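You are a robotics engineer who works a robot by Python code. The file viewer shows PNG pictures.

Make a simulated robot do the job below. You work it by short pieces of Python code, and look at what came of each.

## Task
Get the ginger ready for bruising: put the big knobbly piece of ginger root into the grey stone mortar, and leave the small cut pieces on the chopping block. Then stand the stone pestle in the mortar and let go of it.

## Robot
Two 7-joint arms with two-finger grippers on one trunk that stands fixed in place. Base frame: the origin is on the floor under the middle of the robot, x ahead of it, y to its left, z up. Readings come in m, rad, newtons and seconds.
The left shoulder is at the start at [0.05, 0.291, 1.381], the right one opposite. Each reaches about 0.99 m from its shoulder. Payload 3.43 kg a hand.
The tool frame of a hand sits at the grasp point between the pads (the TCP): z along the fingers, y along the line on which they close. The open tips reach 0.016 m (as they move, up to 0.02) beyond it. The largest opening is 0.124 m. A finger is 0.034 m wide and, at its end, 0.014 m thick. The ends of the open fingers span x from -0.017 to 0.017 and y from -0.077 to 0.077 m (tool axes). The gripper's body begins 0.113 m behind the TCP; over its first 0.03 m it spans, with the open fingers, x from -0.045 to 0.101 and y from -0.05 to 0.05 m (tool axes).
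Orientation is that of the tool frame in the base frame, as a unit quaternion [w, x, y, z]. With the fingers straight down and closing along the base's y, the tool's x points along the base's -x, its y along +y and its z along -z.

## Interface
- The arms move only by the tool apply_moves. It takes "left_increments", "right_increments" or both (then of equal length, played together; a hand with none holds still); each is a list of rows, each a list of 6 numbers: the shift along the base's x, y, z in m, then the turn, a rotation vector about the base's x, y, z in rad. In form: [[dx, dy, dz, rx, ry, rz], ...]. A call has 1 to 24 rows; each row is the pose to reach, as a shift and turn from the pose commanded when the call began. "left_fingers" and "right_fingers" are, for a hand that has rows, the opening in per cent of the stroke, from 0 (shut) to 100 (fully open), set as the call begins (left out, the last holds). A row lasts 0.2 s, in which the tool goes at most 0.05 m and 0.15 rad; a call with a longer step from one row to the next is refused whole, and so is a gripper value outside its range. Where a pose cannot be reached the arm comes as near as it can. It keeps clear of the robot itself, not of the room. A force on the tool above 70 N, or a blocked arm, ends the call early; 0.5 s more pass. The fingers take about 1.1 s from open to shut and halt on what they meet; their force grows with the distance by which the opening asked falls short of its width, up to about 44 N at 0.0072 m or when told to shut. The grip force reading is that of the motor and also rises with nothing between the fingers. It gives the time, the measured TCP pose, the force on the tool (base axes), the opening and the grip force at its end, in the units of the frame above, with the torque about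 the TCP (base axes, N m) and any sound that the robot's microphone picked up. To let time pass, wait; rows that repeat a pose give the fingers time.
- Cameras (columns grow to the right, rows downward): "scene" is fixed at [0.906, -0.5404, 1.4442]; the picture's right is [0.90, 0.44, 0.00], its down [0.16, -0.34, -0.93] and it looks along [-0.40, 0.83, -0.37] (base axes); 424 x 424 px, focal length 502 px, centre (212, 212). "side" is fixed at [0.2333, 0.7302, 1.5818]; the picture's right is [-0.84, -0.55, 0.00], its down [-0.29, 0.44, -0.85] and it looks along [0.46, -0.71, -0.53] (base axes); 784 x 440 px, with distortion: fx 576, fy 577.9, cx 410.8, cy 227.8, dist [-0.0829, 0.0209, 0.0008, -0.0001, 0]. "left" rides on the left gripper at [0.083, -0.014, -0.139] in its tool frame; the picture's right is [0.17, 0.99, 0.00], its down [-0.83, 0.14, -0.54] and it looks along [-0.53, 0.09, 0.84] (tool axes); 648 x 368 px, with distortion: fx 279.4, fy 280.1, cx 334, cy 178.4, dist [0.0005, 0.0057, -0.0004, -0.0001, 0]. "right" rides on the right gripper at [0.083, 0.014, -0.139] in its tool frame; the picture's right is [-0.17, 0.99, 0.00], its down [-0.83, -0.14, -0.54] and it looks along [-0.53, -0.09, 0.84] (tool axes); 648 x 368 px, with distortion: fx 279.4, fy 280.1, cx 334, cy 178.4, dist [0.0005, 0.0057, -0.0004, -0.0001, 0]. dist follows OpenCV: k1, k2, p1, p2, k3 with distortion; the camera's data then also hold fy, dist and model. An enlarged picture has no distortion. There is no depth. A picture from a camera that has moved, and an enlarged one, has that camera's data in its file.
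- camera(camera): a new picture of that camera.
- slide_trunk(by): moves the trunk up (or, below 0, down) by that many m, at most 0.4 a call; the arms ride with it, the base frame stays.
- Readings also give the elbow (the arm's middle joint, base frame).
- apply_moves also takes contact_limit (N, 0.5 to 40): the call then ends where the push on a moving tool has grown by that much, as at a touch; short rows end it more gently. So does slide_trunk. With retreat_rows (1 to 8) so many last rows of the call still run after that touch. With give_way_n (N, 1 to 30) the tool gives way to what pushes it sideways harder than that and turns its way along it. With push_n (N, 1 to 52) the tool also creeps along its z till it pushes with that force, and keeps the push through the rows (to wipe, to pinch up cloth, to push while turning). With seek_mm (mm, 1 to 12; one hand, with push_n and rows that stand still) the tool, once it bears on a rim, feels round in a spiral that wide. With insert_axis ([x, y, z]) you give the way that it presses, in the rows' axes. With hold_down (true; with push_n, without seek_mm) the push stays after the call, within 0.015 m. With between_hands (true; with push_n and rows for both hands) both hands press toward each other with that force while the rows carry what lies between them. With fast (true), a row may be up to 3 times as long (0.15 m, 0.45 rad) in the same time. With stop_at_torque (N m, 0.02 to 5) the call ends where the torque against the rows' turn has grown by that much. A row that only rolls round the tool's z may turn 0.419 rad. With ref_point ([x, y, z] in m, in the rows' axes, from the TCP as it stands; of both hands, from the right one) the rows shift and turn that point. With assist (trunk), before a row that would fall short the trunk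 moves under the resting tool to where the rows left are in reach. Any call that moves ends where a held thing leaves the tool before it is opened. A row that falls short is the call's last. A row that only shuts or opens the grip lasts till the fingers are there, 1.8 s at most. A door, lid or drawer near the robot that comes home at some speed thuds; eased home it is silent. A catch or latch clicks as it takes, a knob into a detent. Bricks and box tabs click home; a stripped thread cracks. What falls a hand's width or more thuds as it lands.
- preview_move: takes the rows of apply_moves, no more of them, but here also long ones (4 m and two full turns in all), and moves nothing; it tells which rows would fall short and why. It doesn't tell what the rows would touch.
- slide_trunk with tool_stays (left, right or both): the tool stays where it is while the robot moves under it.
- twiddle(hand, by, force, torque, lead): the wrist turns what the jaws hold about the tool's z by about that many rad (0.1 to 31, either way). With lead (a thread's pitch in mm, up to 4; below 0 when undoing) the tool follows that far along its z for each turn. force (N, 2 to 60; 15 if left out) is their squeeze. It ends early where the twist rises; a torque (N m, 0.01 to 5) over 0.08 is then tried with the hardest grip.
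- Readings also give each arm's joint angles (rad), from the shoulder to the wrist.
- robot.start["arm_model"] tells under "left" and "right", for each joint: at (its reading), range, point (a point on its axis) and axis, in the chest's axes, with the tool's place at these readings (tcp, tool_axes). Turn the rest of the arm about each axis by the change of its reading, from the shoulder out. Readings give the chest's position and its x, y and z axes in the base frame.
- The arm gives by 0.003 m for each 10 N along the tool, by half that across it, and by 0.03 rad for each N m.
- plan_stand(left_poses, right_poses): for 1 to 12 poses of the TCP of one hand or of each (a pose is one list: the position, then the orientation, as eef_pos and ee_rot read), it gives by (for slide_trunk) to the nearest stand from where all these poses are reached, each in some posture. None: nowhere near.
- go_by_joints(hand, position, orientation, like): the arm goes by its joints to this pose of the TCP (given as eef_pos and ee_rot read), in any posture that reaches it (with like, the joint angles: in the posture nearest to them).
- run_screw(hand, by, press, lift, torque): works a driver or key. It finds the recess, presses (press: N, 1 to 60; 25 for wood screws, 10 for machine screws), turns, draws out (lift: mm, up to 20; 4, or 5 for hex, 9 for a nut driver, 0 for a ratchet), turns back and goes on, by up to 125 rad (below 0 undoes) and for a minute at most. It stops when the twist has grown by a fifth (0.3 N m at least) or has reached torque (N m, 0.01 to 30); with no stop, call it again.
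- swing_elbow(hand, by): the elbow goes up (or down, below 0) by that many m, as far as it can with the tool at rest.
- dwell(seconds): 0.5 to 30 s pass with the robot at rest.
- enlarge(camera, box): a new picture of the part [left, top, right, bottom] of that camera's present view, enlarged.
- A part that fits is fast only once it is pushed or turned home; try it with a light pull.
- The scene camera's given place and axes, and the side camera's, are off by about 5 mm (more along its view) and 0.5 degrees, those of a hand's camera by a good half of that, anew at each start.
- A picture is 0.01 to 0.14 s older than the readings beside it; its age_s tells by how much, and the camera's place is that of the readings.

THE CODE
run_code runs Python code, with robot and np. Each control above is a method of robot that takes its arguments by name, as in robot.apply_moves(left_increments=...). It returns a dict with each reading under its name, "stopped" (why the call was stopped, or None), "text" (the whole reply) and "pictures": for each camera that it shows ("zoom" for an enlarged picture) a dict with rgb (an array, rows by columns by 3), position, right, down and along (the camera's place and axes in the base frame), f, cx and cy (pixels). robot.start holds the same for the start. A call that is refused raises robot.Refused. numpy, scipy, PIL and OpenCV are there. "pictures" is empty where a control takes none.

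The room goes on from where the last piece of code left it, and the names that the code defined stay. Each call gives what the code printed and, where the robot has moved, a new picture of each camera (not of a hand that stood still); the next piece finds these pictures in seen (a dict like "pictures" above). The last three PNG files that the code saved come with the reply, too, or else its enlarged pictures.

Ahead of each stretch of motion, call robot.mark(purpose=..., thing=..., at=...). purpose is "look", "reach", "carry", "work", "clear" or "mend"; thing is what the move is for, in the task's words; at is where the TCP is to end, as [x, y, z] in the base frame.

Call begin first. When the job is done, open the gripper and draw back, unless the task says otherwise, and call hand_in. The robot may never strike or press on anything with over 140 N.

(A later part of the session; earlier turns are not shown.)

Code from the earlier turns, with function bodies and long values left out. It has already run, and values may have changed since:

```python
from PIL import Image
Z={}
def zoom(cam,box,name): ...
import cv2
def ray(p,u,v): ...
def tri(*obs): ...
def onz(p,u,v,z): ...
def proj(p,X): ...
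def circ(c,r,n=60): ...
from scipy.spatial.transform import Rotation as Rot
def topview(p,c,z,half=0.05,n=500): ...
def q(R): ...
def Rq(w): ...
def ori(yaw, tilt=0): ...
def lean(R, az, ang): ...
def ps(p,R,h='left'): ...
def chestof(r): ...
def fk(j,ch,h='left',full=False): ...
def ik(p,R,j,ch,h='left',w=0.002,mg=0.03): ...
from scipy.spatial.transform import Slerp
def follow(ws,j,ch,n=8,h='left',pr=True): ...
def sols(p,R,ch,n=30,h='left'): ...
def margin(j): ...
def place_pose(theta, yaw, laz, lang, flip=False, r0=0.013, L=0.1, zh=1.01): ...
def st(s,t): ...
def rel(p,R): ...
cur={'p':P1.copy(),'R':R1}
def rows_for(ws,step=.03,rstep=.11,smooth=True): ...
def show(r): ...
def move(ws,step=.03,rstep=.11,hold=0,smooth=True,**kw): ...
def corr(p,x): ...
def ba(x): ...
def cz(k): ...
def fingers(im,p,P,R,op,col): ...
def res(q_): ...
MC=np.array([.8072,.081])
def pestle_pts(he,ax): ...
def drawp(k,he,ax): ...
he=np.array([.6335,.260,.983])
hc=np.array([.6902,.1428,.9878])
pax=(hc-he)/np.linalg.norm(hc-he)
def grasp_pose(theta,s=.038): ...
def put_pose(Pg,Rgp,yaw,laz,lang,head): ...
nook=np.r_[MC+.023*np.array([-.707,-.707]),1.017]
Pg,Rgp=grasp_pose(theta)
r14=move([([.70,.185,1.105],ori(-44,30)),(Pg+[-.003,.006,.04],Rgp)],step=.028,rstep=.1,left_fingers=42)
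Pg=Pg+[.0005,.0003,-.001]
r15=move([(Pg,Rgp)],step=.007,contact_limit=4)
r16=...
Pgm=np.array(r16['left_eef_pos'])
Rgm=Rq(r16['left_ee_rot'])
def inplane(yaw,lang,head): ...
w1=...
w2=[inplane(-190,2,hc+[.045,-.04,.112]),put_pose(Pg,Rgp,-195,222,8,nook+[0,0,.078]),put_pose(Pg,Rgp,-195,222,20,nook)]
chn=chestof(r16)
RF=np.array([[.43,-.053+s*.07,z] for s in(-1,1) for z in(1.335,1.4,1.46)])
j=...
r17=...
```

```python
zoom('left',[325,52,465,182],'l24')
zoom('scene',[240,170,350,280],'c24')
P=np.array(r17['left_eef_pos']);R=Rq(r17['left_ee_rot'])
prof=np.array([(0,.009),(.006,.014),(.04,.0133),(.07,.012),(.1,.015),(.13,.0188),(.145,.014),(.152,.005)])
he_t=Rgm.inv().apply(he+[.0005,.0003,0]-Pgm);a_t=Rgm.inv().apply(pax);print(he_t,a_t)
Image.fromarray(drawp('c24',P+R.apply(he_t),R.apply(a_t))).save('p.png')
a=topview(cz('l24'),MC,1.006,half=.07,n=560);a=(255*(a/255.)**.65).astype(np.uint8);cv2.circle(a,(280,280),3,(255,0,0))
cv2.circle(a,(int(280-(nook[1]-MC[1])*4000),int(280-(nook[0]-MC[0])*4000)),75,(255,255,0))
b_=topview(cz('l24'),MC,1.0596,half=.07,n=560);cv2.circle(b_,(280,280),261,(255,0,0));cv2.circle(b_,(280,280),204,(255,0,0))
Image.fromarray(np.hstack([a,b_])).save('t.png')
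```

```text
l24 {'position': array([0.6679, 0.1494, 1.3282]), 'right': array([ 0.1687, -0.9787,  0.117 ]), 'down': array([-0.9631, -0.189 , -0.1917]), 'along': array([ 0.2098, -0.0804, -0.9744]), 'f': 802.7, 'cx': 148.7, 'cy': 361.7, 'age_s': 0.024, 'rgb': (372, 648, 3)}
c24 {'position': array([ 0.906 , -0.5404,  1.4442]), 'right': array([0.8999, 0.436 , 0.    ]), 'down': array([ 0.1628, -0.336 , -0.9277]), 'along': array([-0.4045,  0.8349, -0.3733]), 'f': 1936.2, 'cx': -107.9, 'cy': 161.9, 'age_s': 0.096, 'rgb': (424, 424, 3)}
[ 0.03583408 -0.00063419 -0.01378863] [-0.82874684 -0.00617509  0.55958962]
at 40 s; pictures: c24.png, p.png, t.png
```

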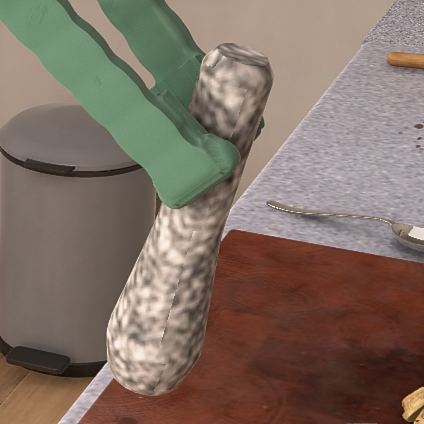

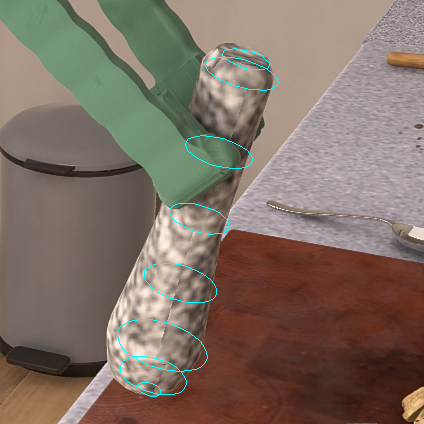

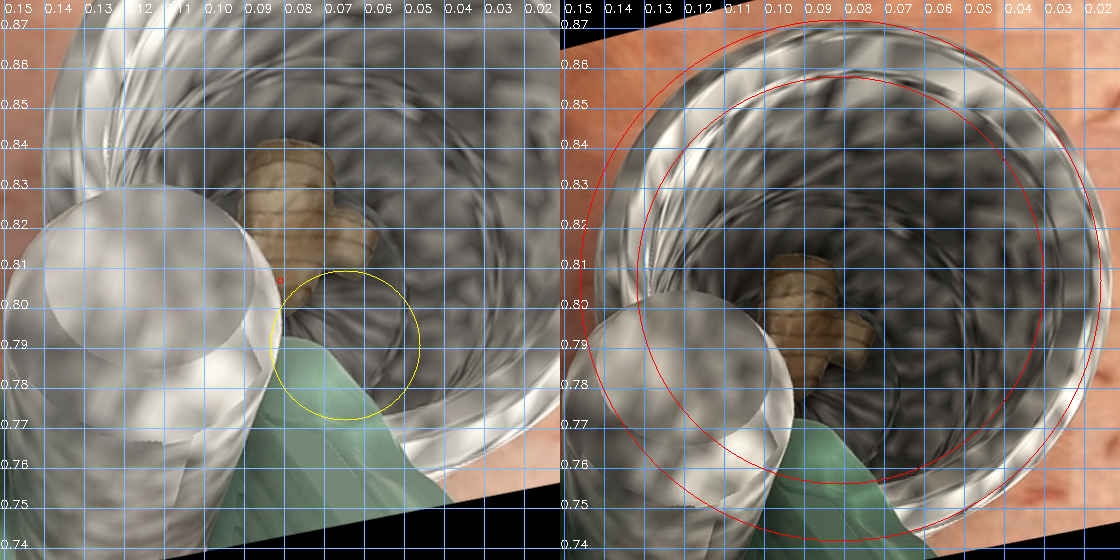

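```python
MC=np.array([.807,.0795]);ua=np.array([np.cos(np.radians(223)),np.sin(np.radians(223))])
nook=np.r_[MC+.020*ua,1.015]
over=put_pose(Pg,Rgp,-195,223,10,np.r_[MC+.018*ua,1.092])
mid=put_pose(Pg,Rgp,-195,223,18,np.r_[MC+.020*ua,1.04])
end=put_pose(Pg,Rgp,-195,223,20,nook+[0,0,-.009])
wa=[inplane(-189,3,hc+[.045,-.04,.112]),over,mid]
pv=robot.preview_move(left_increments=[rel(*w) for w in wa+[end,(end[0]+end[1].apply([0,0,-.08]),end[1])]])['text'];print(pv)
if 'every row' in pv:
    robot.mark(purpose='carry',thing='stone pestle',at=(end[0]+[0,0,.009]).tolist())
    r18=move(wa,step=.016,rstep=.07)
    if r18 and not r18['stopped']:
        r19=move([end],step=.003,contact_limit=3)
        P=np.array(r19['left_eef_pos']);R=Rq(r19['left_ee_rot']);print('head',P+R.apply(he_t+.13*a_t))
    zoom('left',[225,90,455,320],'l25')
    zoom('scene',[264,230,414,384],'c25')
    zoom('side',[280,160,410,290],'s25')
```

```text
every row is in reach
{'stopped': None, 'time_s': 42.5, 'left_eef_pos': [0.7658, 0.0471, 1.128], 'left_ee_rot': [-0.046, 0.817, -0.171, 0.548], 'left_wrist_force': [-0.3, 0.5, -3.1], 'left_torque': [-0.05, 0.05, -0.02], 'left_opening': 0.0265, 'left_gripper_force': 44.2, 'left_joint angles': [2.124, 0.131, -2.218, 1.581, -0.581, -0.904, -0.686]}
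["left joints allow a turn about the tool's z of: [2.618, -5.585]", 'trunk travel left (down, up): [-0.529, 0.062]', 'chest position: [0.0309, -0.0003, 1.3882]']
{'stopped': "stopped in row 11 (left hand): the force on the tool changed by as much as was asked; the commanded pose now lies on the row's line, as far along as the tool got", 'time_s': 45.2, 'left_eef_pos': [0.7629, 0.0483, 1.1001], 'left_ee_rot': [-0.056, 0.81, -0.173, 0.557], 'left_wrist_force': [2.1, 1.6, -2.4], 'left_torque': [0.02, -0.03, -0.03], 'left_opening': 0.0265, 'left_gripper_force': 43.5, 'left_joint angles': [2.047, 0.133, -2.217, 1.56, -0.515, -0.981, -0.773]}
["left joints allow a turn about the tool's z of: [2.618, -5.236]", 'trunk travel left (down, up): [-0.529, 0.062]', 'chest position: [0.0308, 0.0002, 1.3881]', "stopped in row 11 (left hand): the force on the tool changed by as much as was asked; the commanded pose now lies on the row's line, as far along as the tool got"]
head [0.79463299 0.06827609 1.0149993 ]
l25 {'position': array([0.6639, 0.0456, 1.23  ]), 'right': array([-0.1619, -0.9776, -0.1346]), 'down': array([-0.7933,  0.2101, -0.5714]), 'along': array([ 0.5869,  0.0142, -0.8096]), 'f': 453.2, 'cx': 314.1, 'cy': 142.9, 'age_s': 0.042, 'rgb': (372, 648, 3)}
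c25 {'position': array([ 0.906 , -0.5404,  1.4442]), 'right': array([0.8999, 0.436 , 0.    ]), 'down': array([ 0.1628, -0.336 , -0.9277]), 'along': array([-0.4045,  0.8349, -0.3733]), 'f': 1383.0, 'cx': -137.7, 'cy': -49.6, 'age_s': 0.081, 'rgb': (424, 424, 3)}
s25 {'position': array([0.2333, 0.7302, 1.5818]), 'right': array([-0.8373, -0.5468,  0.    ]), 'down': array([-0.2887,  0.4421, -0.8493]), 'along': array([ 0.4644, -0.7111, -0.528 ]), 'f': 1960.3, 'cx': 617.1, 'cy': 231.2, 'age_s': 0.064, 'rgb': (443, 784, 3)}
at 45 s; pictures: scene, left, side, l25.png, c25.png, s25.png
```

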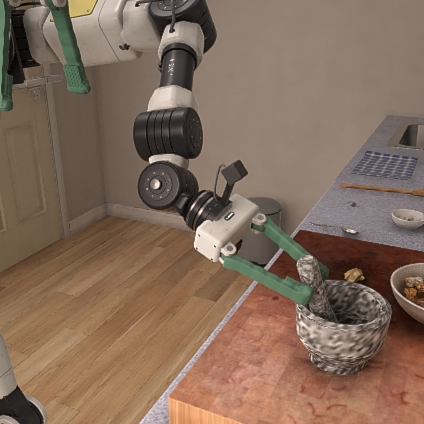

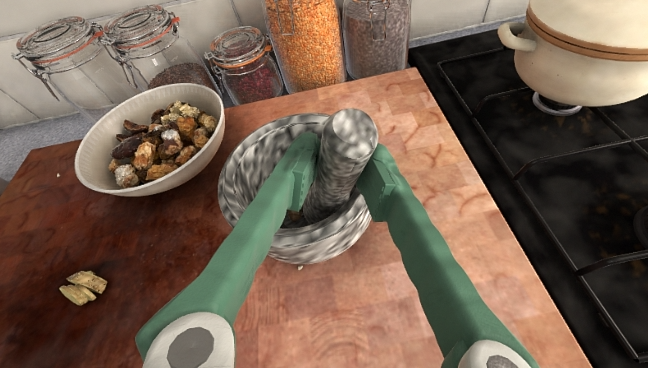

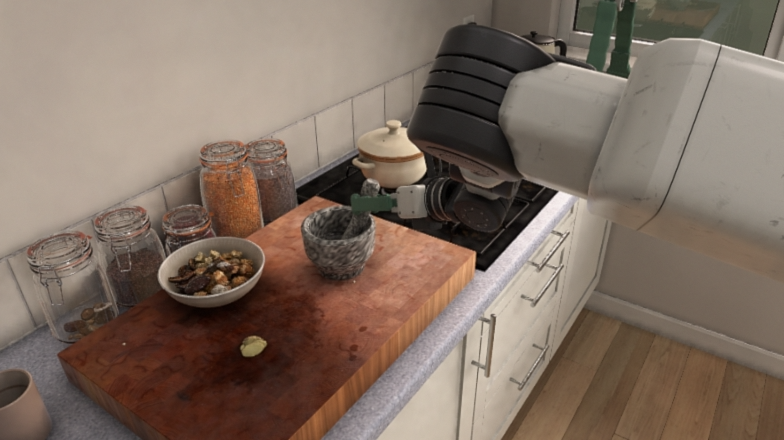

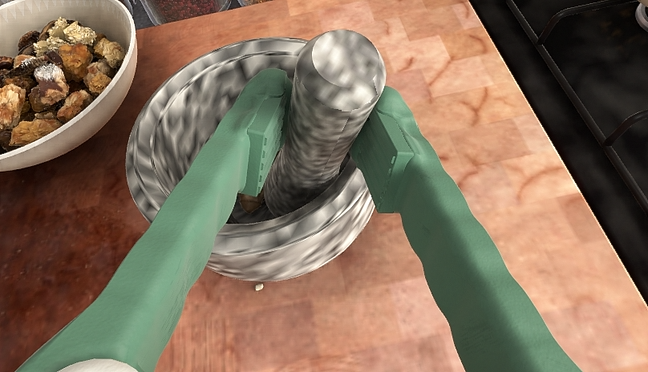

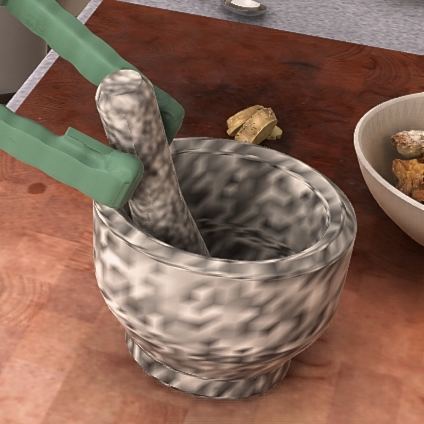

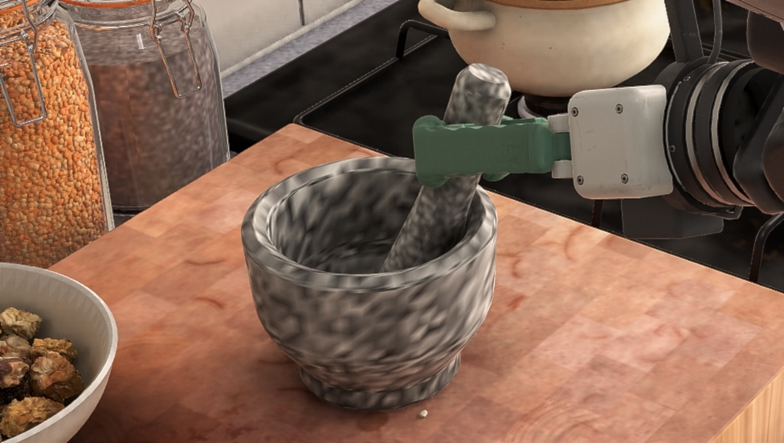

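```python
d=end[0]-mid[0];s=float((P-mid[0])@d/(d@d));cur['p']=mid[0]+s*d;cur['R']=Slerp([0,1],Rot.concatenate([mid[1],end[1]]))(s);print(s,cur['p'])
fin=put_pose(Pg,Rgp,-195,223,26,np.r_[MC+.0145*ua,1.010])
robot.mark(purpose='carry',thing='stone pestle',at=fin[0].tolist())
st0=dict(cur)
r20=move([fin],step=.002,rstep=.02,contact_limit=4)
P=np.array(r20['left_eef_pos']);R=Rq(r20['left_ee_rot']);print('head',P+R.apply(he_t+.13*a_t),np.degrees(np.arccos(-R.apply(a_t)[2])))
zoom('left',[225,90,455,320],'l26')
zoom('scene',[264,230,414,384],'c26')
zoom('side',[280,160,410,290],'s26')
```

```text
0.7408395695734342 [0.7618893  0.04630633 1.10027842]
{'stopped': "stopped in row 3 (left hand): the force on the tool changed by as much as was asked; the commanded pose now lies on the row's line, as far along as the tool got", 'time_s': 46.4, 'left_eef_pos': [0.7619, 0.048, 1.0997], 'left_ee_rot': [-0.071, 0.802, -0.182, 0.564], 'left_wrist_force': [0.8, 0.9, -3.6], 'left_torque': [0.01, 0.06, 0.03], 'left_opening': 0.0265, 'left_gripper_force': 43.9, 'left_joint angles': [2.042, 0.117, -2.231, 1.555, -0.518, -1.011, -0.785]}
["left joints allow a turn about the tool's z of: [2.618, -5.411]", 'trunk travel left (down, up): [-0.529, 0.062]', 'chest position: [0.0306, 0.0001, 1.3881]', "stopped in row 3 (left hand): the force on the tool changed by as much as was asked; the commanded pose now lies on the row's line, as far along as the tool got"]
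head [0.79572595 0.07069824 1.01610125] 22.410179252152037
l26 {'position': array([0.6576, 0.0404, 1.2257]), 'right': array([-0.1586, -0.9727, -0.1691]), 'down': array([-0.7788,  0.2285, -0.5841]), 'along': array([ 0.6069,  0.039 , -0.7938]), 'f': 453.2, 'cx': 314.1, 'cy': 142.9, 'age_s': 0.045, 'rgb': (372, 648, 3)}
c26 {'position': array([ 0.906 , -0.5404,  1.4442]), 'right': array([0.8999, 0.436 , 0.    ]), 'down': array([ 0.1628, -0.336 , -0.9277]), 'along': array([-0.4045,  0.8349, -0.3733]), 'f': 1383.0, 'cx': -137.7, 'cy': -49.6, 'age_s': 0.084, 'rgb': (424, 424, 3)}
s26 {'position': array([0.2333, 0.7302, 1.5818]), 'right': array([-0.8373, -0.5468,  0.    ]), 'down': array([-0.2887,  0.4421, -0.8493]), 'along': array([ 0.4644, -0.7111, -0.528 ]), 'f': 1960.3, 'cx': 617.1, 'cy': 231.2, 'age_s': 0.067, 'rgb': (443, 784, 3)}
at 46 s; pictures: scene, left, side, l26.png, c26.png, s26.png
```

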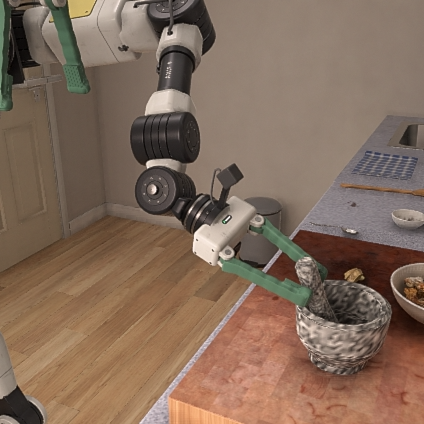

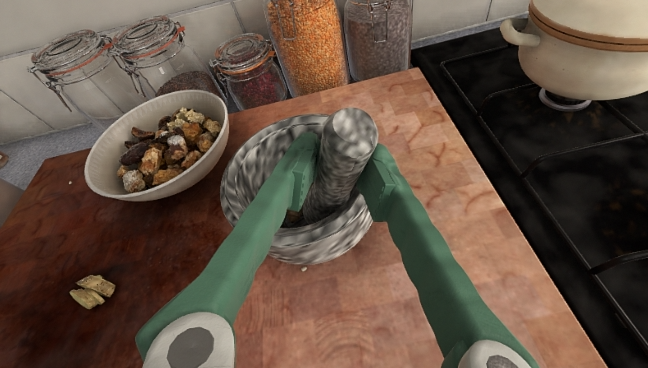

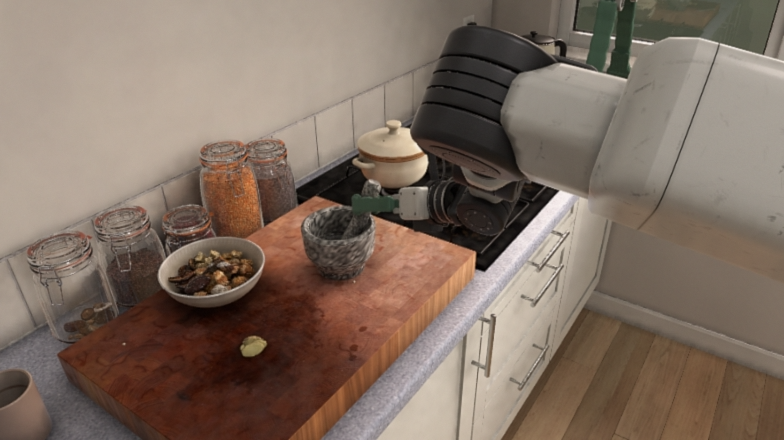

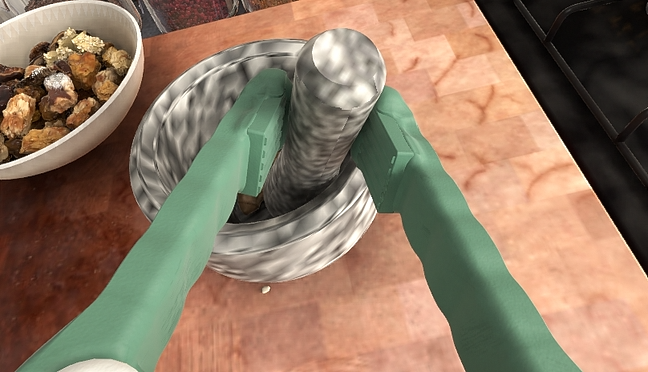

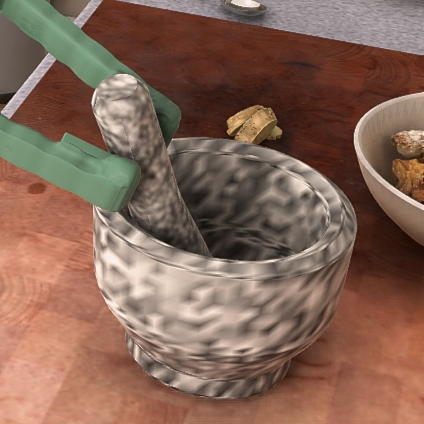

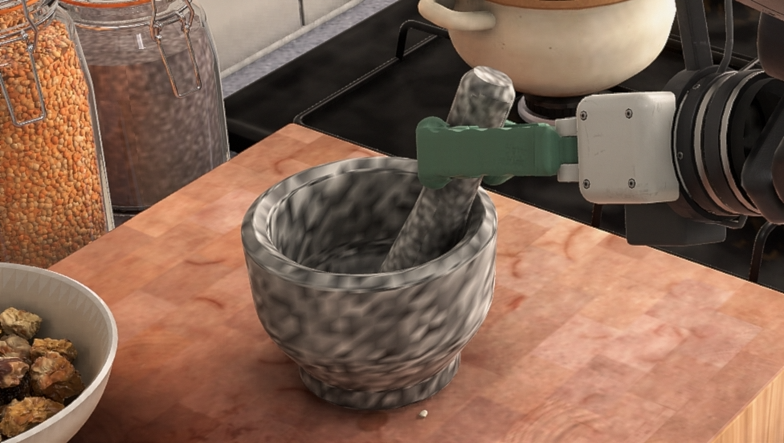

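```python
axw=R.apply(a_t);print(axw)
rows=[[float(x) for x in axw*.002*i+np.r_[-ua*.001,0]]+[0,0,0] for i in range(1,9)]
robot.mark(purpose='carry',thing='stone pestle',at=(P+axw*.006).tolist())
r21=robot.apply_moves(left_increments=rows,contact_limit=4);show(r21)
P=np.array(r21['left_eef_pos']);R=Rq(r21['left_ee_rot']);print('head',P+R.apply(he_t+.13*a_t),np.degrees(np.arccos(-R.apply(a_t)[2])))
zoom('left',[225,90,455,320],'l27')
zoom('scene',[264,230,414,384],'c27')
zoom('side',[280,160,410,290],'s27')
```

```text
[ 0.27599539  0.26299502 -0.92447832]
{'stopped': "stopped in row 3 (left hand): the force on the tool changed by as much as was asked; the commanded pose now lies on the row's line, as far along as the tool got", 'time_s': 47.5, 'left_eef_pos': [0.7623, 0.0479, 1.0984], 'left_ee_rot': [-0.07, 0.803, -0.181, 0.564], 'left_wrist_force': [0.4, 0.5, -3.0], 'left_torque': [-0.01, 0.01, -0.04], 'left_opening': 0.0265, 'left_gripper_force': 43.8, 'left_joint angles': [2.042, 0.119, -2.231, 1.553, -0.515, -1.007, -0.787]}
["left joints allow a turn about the tool's z of: [2.618, -5.411]", 'trunk travel left (down, up): [-0.529, 0.062]', 'chest position: [0.0304, -0.0001, 1.3881]', "stopped in row 3 (left hand): the force on the tool changed by as much as was asked; the commanded pose now lies on the row's line, as far along as the tool got"]
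head [0.79599404 0.07038618 1.01469075] 22.24065285697977
l27 {'position': array([0.6606, 0.0421, 1.2271]), 'right': array([-0.1611, -0.9728, -0.1662]), 'down': array([-0.7789,  0.2287, -0.584 ]), 'along': array([ 0.6062,  0.0354, -0.7946]), 'f': 453.2, 'cx': 314.1, 'cy': 142.9, 'age_s': 0.055, 'rgb': (372, 648, 3)}
c27 {'position': array([ 0.906 , -0.5404,  1.4442]), 'right': array([0.8999, 0.436 , 0.    ]), 'down': array([ 0.1628, -0.336 , -0.9277]), 'along': array([-0.4045,  0.8349, -0.3733]), 'f': 1383.0, 'cx': -137.7, 'cy': -49.6, 'age_s': 0.061, 'rgb': (424, 424, 3)}
s27 {'position': array([0.2333, 0.7302, 1.5818]), 'right': array([-0.8373, -0.5468,  0.    ]), 'down': array([-0.2887,  0.4421, -0.8493]), 'along': array([ 0.4644, -0.7111, -0.528 ]), 'f': 1960.3, 'cx': 617.1, 'cy': 231.2, 'age_s': 0.044, 'rgb': (443, 784, 3)}
at 47 s; pictures: scene, side, l27.png, c27.png, s27.png
```

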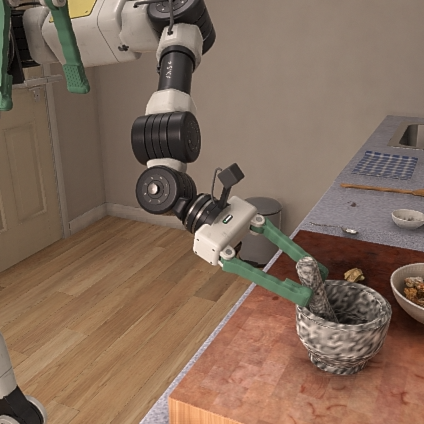

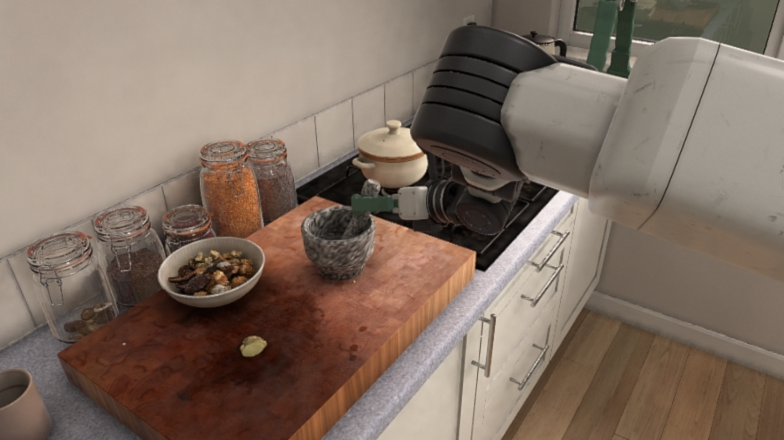

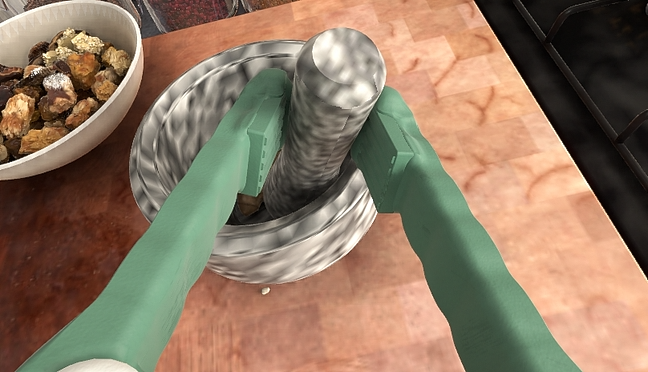

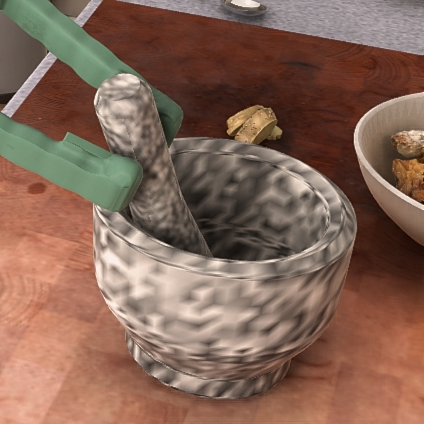

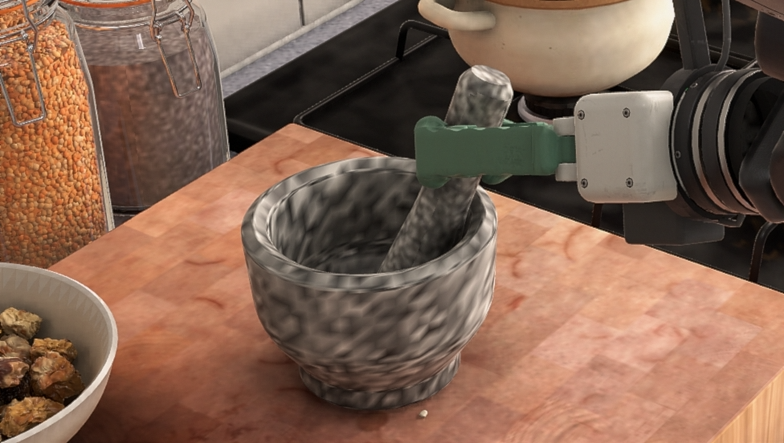

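```python
back=R.apply([0,0,-.09])+[0,.01,.01]
robot.mark(purpose='clear',thing='stone pestle',at=(P+back).tolist())
r22=robot.apply_moves(left_increments=[[0]*6],left_fingers=52);show(r22)
zoom('left',[225,90,455,320],'l28')
zoom('scene',[264,230,414,384],'c28')
zoom('side',[280,160,410,290],'s28')
```

```text
{'stopped': None, 'time_s': 48.2, 'left_eef_pos': [0.7641, 0.0482, 1.0977], 'left_ee_rot': [-0.07, 0.802, -0.182, 0.564], 'left_wrist_force': [-0.1, -0.5, -0.7], 'left_torque': [-0.02, 0.0, 0.03], 'left_opening': 0.0643, 'left_gripper_force': 0.0, 'left_joint angles': [2.044, 0.119, -2.234, 1.55, -0.511, -1.005, -0.789]}
["left joints allow a turn about the tool's z of: [2.618, -5.411]", 'trunk travel left (down, up): [-0.529, 0.062]', 'chest position: [0.0304, -0.0, 1.3882]']
l28 {'position': array([0.6612, 0.0426, 1.2263]), 'right': array([-0.1607, -0.9728, -0.1668]), 'down': array([-0.7793,  0.2288, -0.5834]), 'along': array([ 0.6056,  0.0362, -0.7949]), 'f': 453.2, 'cx': 314.1, 'cy': 142.9, 'age_s': 0.04, 'rgb': (372, 648, 3)}
c28 {'position': array([ 0.906 , -0.5404,  1.4442]), 'right': array([0.8999, 0.436 , 0.    ]), 'down': array([ 0.1628, -0.336 , -0.9277]), 'along': array([-0.4045,  0.8349, -0.3733]), 'f': 1383.0, 'cx': -137.7, 'cy': -49.6, 'age_s': 0.079, 'rgb': (424, 424, 3)}
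s28 {'position': array([0.2333, 0.7302, 1.5818]), 'right': array([-0.8373, -0.5468,  0.    ]), 'down': array([-0.2887,  0.4421, -0.8493]), 'along': array([ 0.4644, -0.7111, -0.528 ]), 'f': 1960.3, 'cx': 617.1, 'cy': 231.2, 'age_s': 0.062, 'rgb': (443, 784, 3)}
at 48 s; pictures: scene, left, side, l28.png, c28.png, s28.png
```

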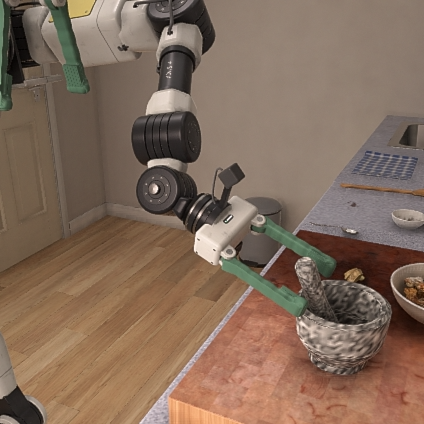

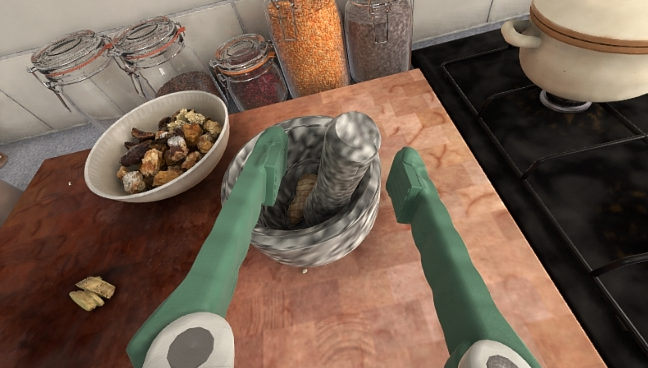

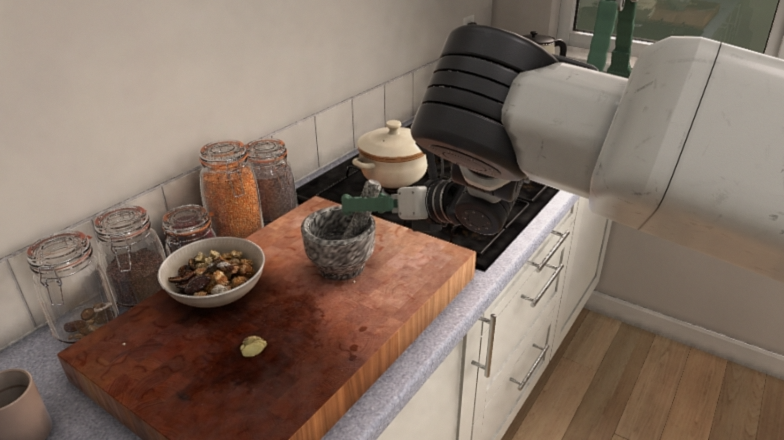

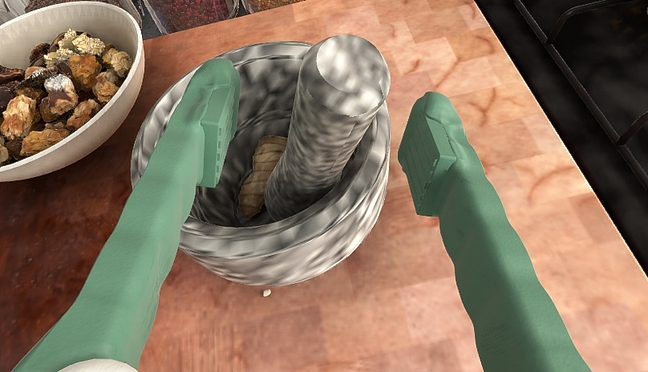

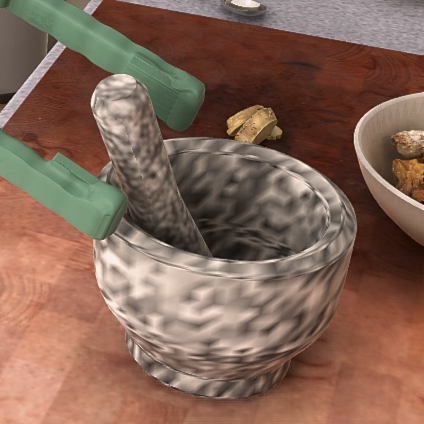

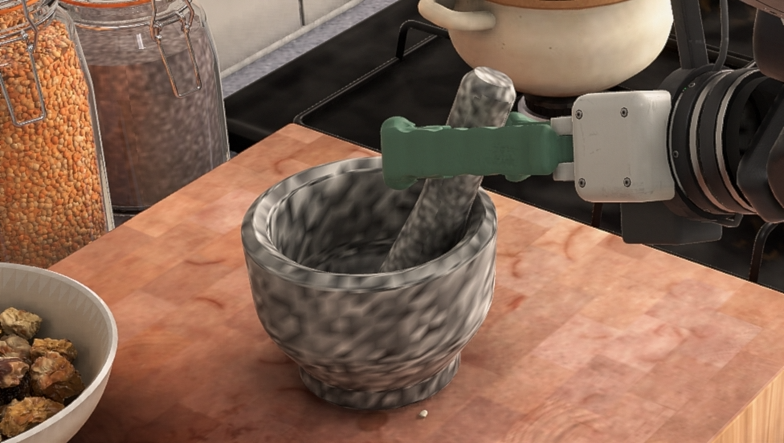

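```python
cur['p']=np.array(r22['left_eef_pos']);cur['R']=Rq(r22['left_ee_rot']);R=cur['R'];P=cur['p']
E=P+R.apply([0,0,-.135])+[0,.05,0]
robot.mark(purpose='clear',thing='stone pestle',at=E.tolist())
r23=move([(P+R.apply([0,0,-.065]),R),(E,Rot.from_euler('z',-8,degrees=True)*R)],step=.02,left_fingers=100)
zoom('left',[215,60,475,260],'l29')
zoom('scene',[264,230,414,384],'c29')
zoom('side',[200,160,420,380],'s29')
```

```text
{'stopped': None, 'time_s': 50.4, 'left_eef_pos': [0.6359, 0.1092, 1.1469], 'left_ee_rot': [-0.031, 0.787, -0.238, 0.568], 'left_wrist_force': [-0.4, 0.4, 0.2], 'left_torque': [-0.02, 0.04, 0.0], 'left_opening': 0.1233, 'left_gripper_force': 0.0, 'left_joint angles': [2.26, 0.367, -2.382, 2.14, -0.3, -1.199, -0.915]}
["left joints allow a turn about the tool's z of: [2.443, -6.283]", 'trunk travel left (down, up): [-0.529, 0.062]', 'chest position: [0.0308, -0.0001, 1.3883]']
l29 {'position': array([0.533 , 0.1197, 1.2733]), 'right': array([-0.2959, -0.9405, -0.1671]), 'down': array([-0.7371,  0.3361, -0.5862]), 'along': array([ 0.6076, -0.0503, -0.7927]), 'f': 521.4, 'cx': 303.5, 'cy': 220.0, 'age_s': 0.036, 'rgb': (372, 648, 3)}
c29 {'position': array([ 0.906 , -0.5404,  1.4442]), 'right': array([0.8999, 0.436 , 0.    ]), 'down': array([ 0.1628, -0.336 , -0.9277]), 'along': array([-0.4045,  0.8349, -0.3733]), 'f': 1383.0, 'cx': -137.7, 'cy': -49.6, 'age_s': 0.075, 'rgb': (424, 424, 3)}
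s29 {'position': array([0.2333, 0.7302, 1.5818]), 'right': array([-0.8373, -0.5468,  0.    ]), 'down': array([-0.2887,  0.4421, -0.8493]), 'along': array([ 0.4644, -0.7111, -0.528 ]), 'f': 1147.7, 'cx': 596.1, 'cy': 136.5, 'age_s': 0.058, 'rgb': (443, 784, 3)}
at 50 s; pictures: scene, left, side, l29.png, c29.png, s29.png
```

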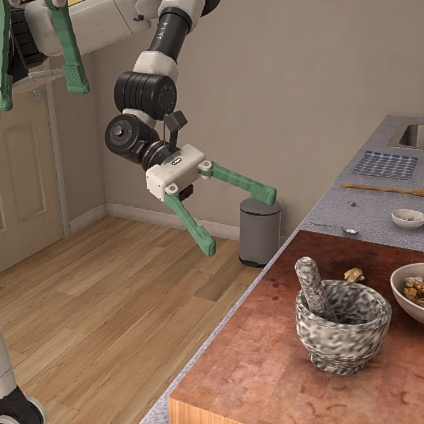

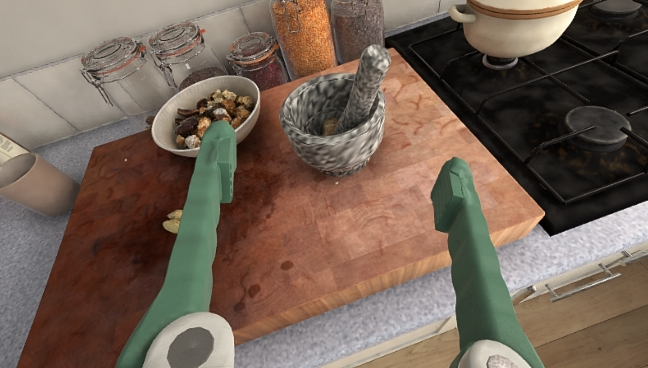

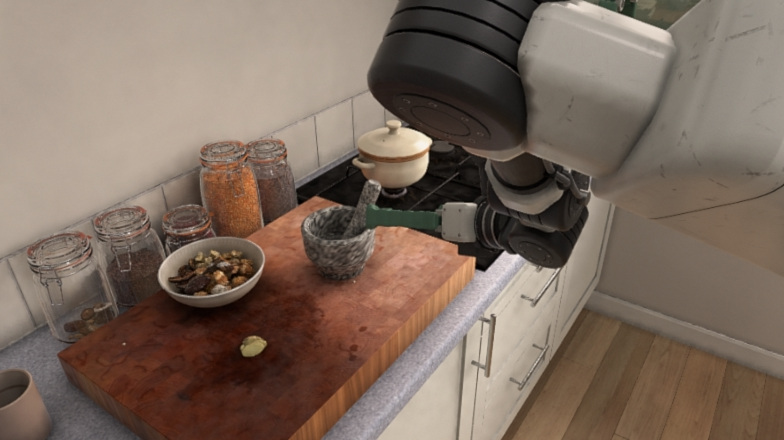

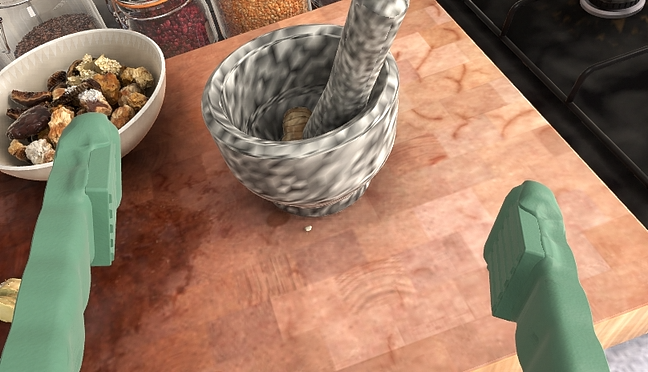

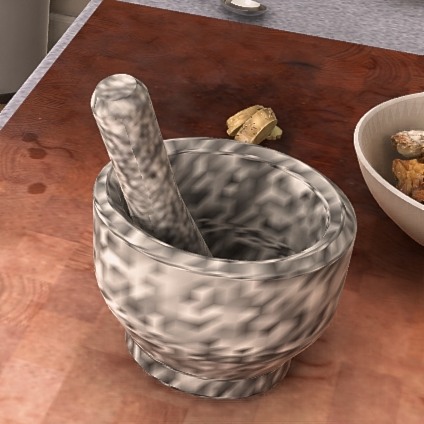

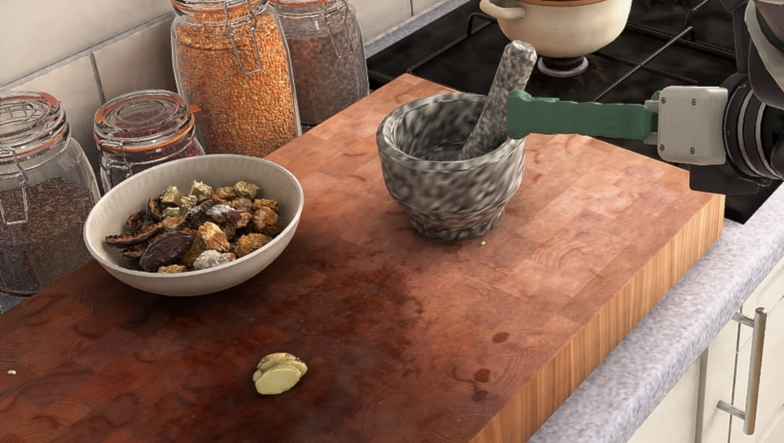

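```python
r24=robot.dwell(seconds=3);show(r24)
zoom('scene',[264,230,414,384],'c30')
g=lambda k:cv2.cvtColor(Z[k]['rgb'][75:150,90:165],cv2.COLOR_RGB2GRAY).astype(np.float32)
print(cv2.phaseCorrelate(g('c29'),g('c30')),cv2.phaseCorrelate(g('c29'),g('c29')))
Image.fromarray(np.hstack([Z['c29']['rgb'],Z['c30']['rgb']])).save('cmp.png')
```

```text
{'stopped': None, 'time_s': 53.4, 'left_eef_pos': [0.6356, 0.1092, 1.147], 'left_ee_rot': [-0.029, 0.787, -0.239, 0.568], 'left_wrist_force': [-0.3, -0.7, -0.4], 'left_torque': [-0.02, 0.03, 0.0], 'left_opening': 0.1233, 'left_gripper_force': 0.0, 'left_joint angles': [2.26, 0.367, -2.382, 2.138, -0.3, -1.199, -0.913]}
['trunk travel left (down, up): [-0.529, 0.062]', 'chest position: [0.0306, -0.0001, 1.3878]']
c30 {'position': array([ 0.906 , -0.5404,  1.4442]), 'right': array([0.8999, 0.436 , 0.    ]), 'down': array([ 0.1628, -0.336 , -0.9277]), 'along': array([-0.4045,  0.8349, -0.3733]), 'f': 1383.0, 'cx': -137.7, 'cy': -49.6, 'age_s': 0.083, 'rgb': (424, 424, 3)}
((0.5044874042414378, 0.5200828721123969), 1.0008369723849826) ((0.4999999999999929, 0.4999999999999787), 0.9999999997266408)
at 53 s; pictures: scene, side, c30.png, cmp.png
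```

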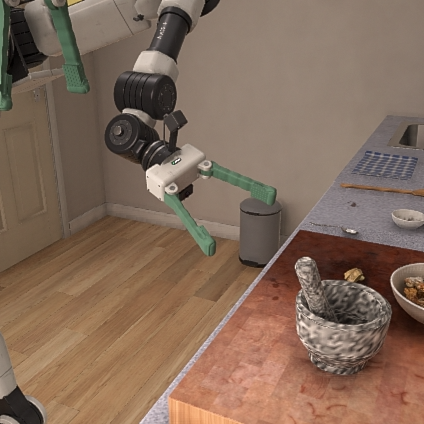

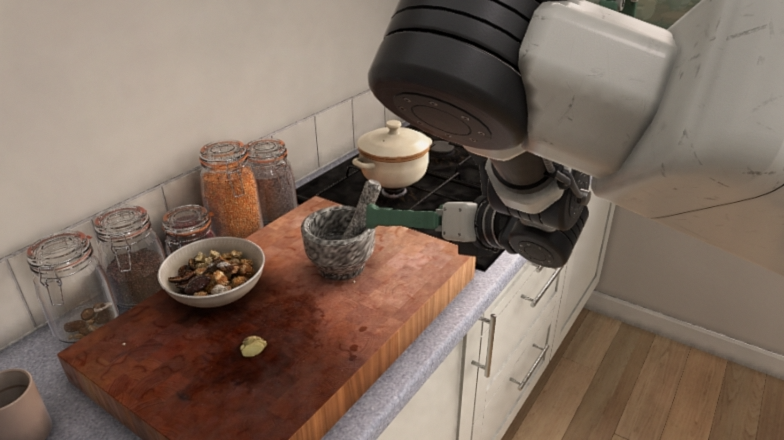

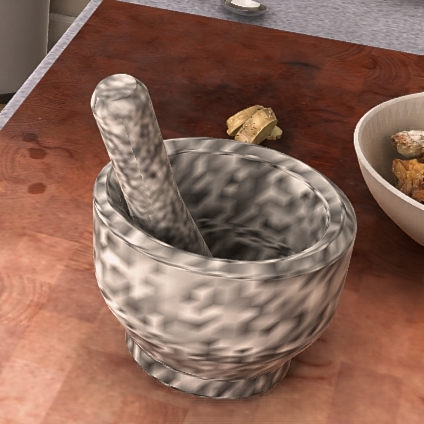

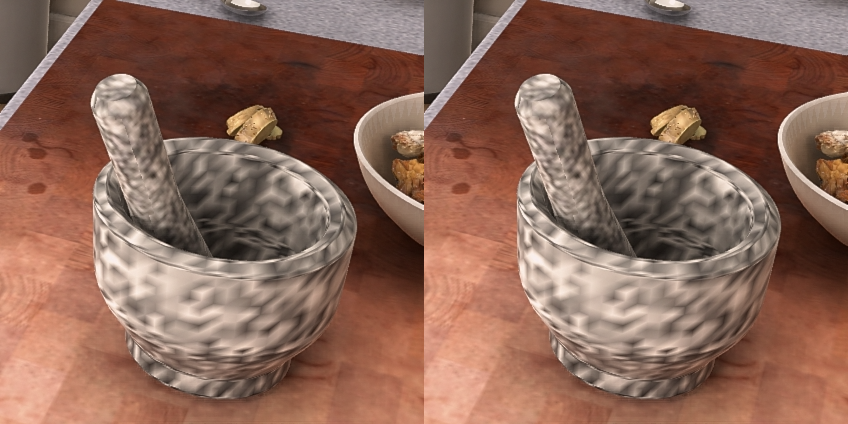

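Request:
hand_in()

```text
Handed in.
```

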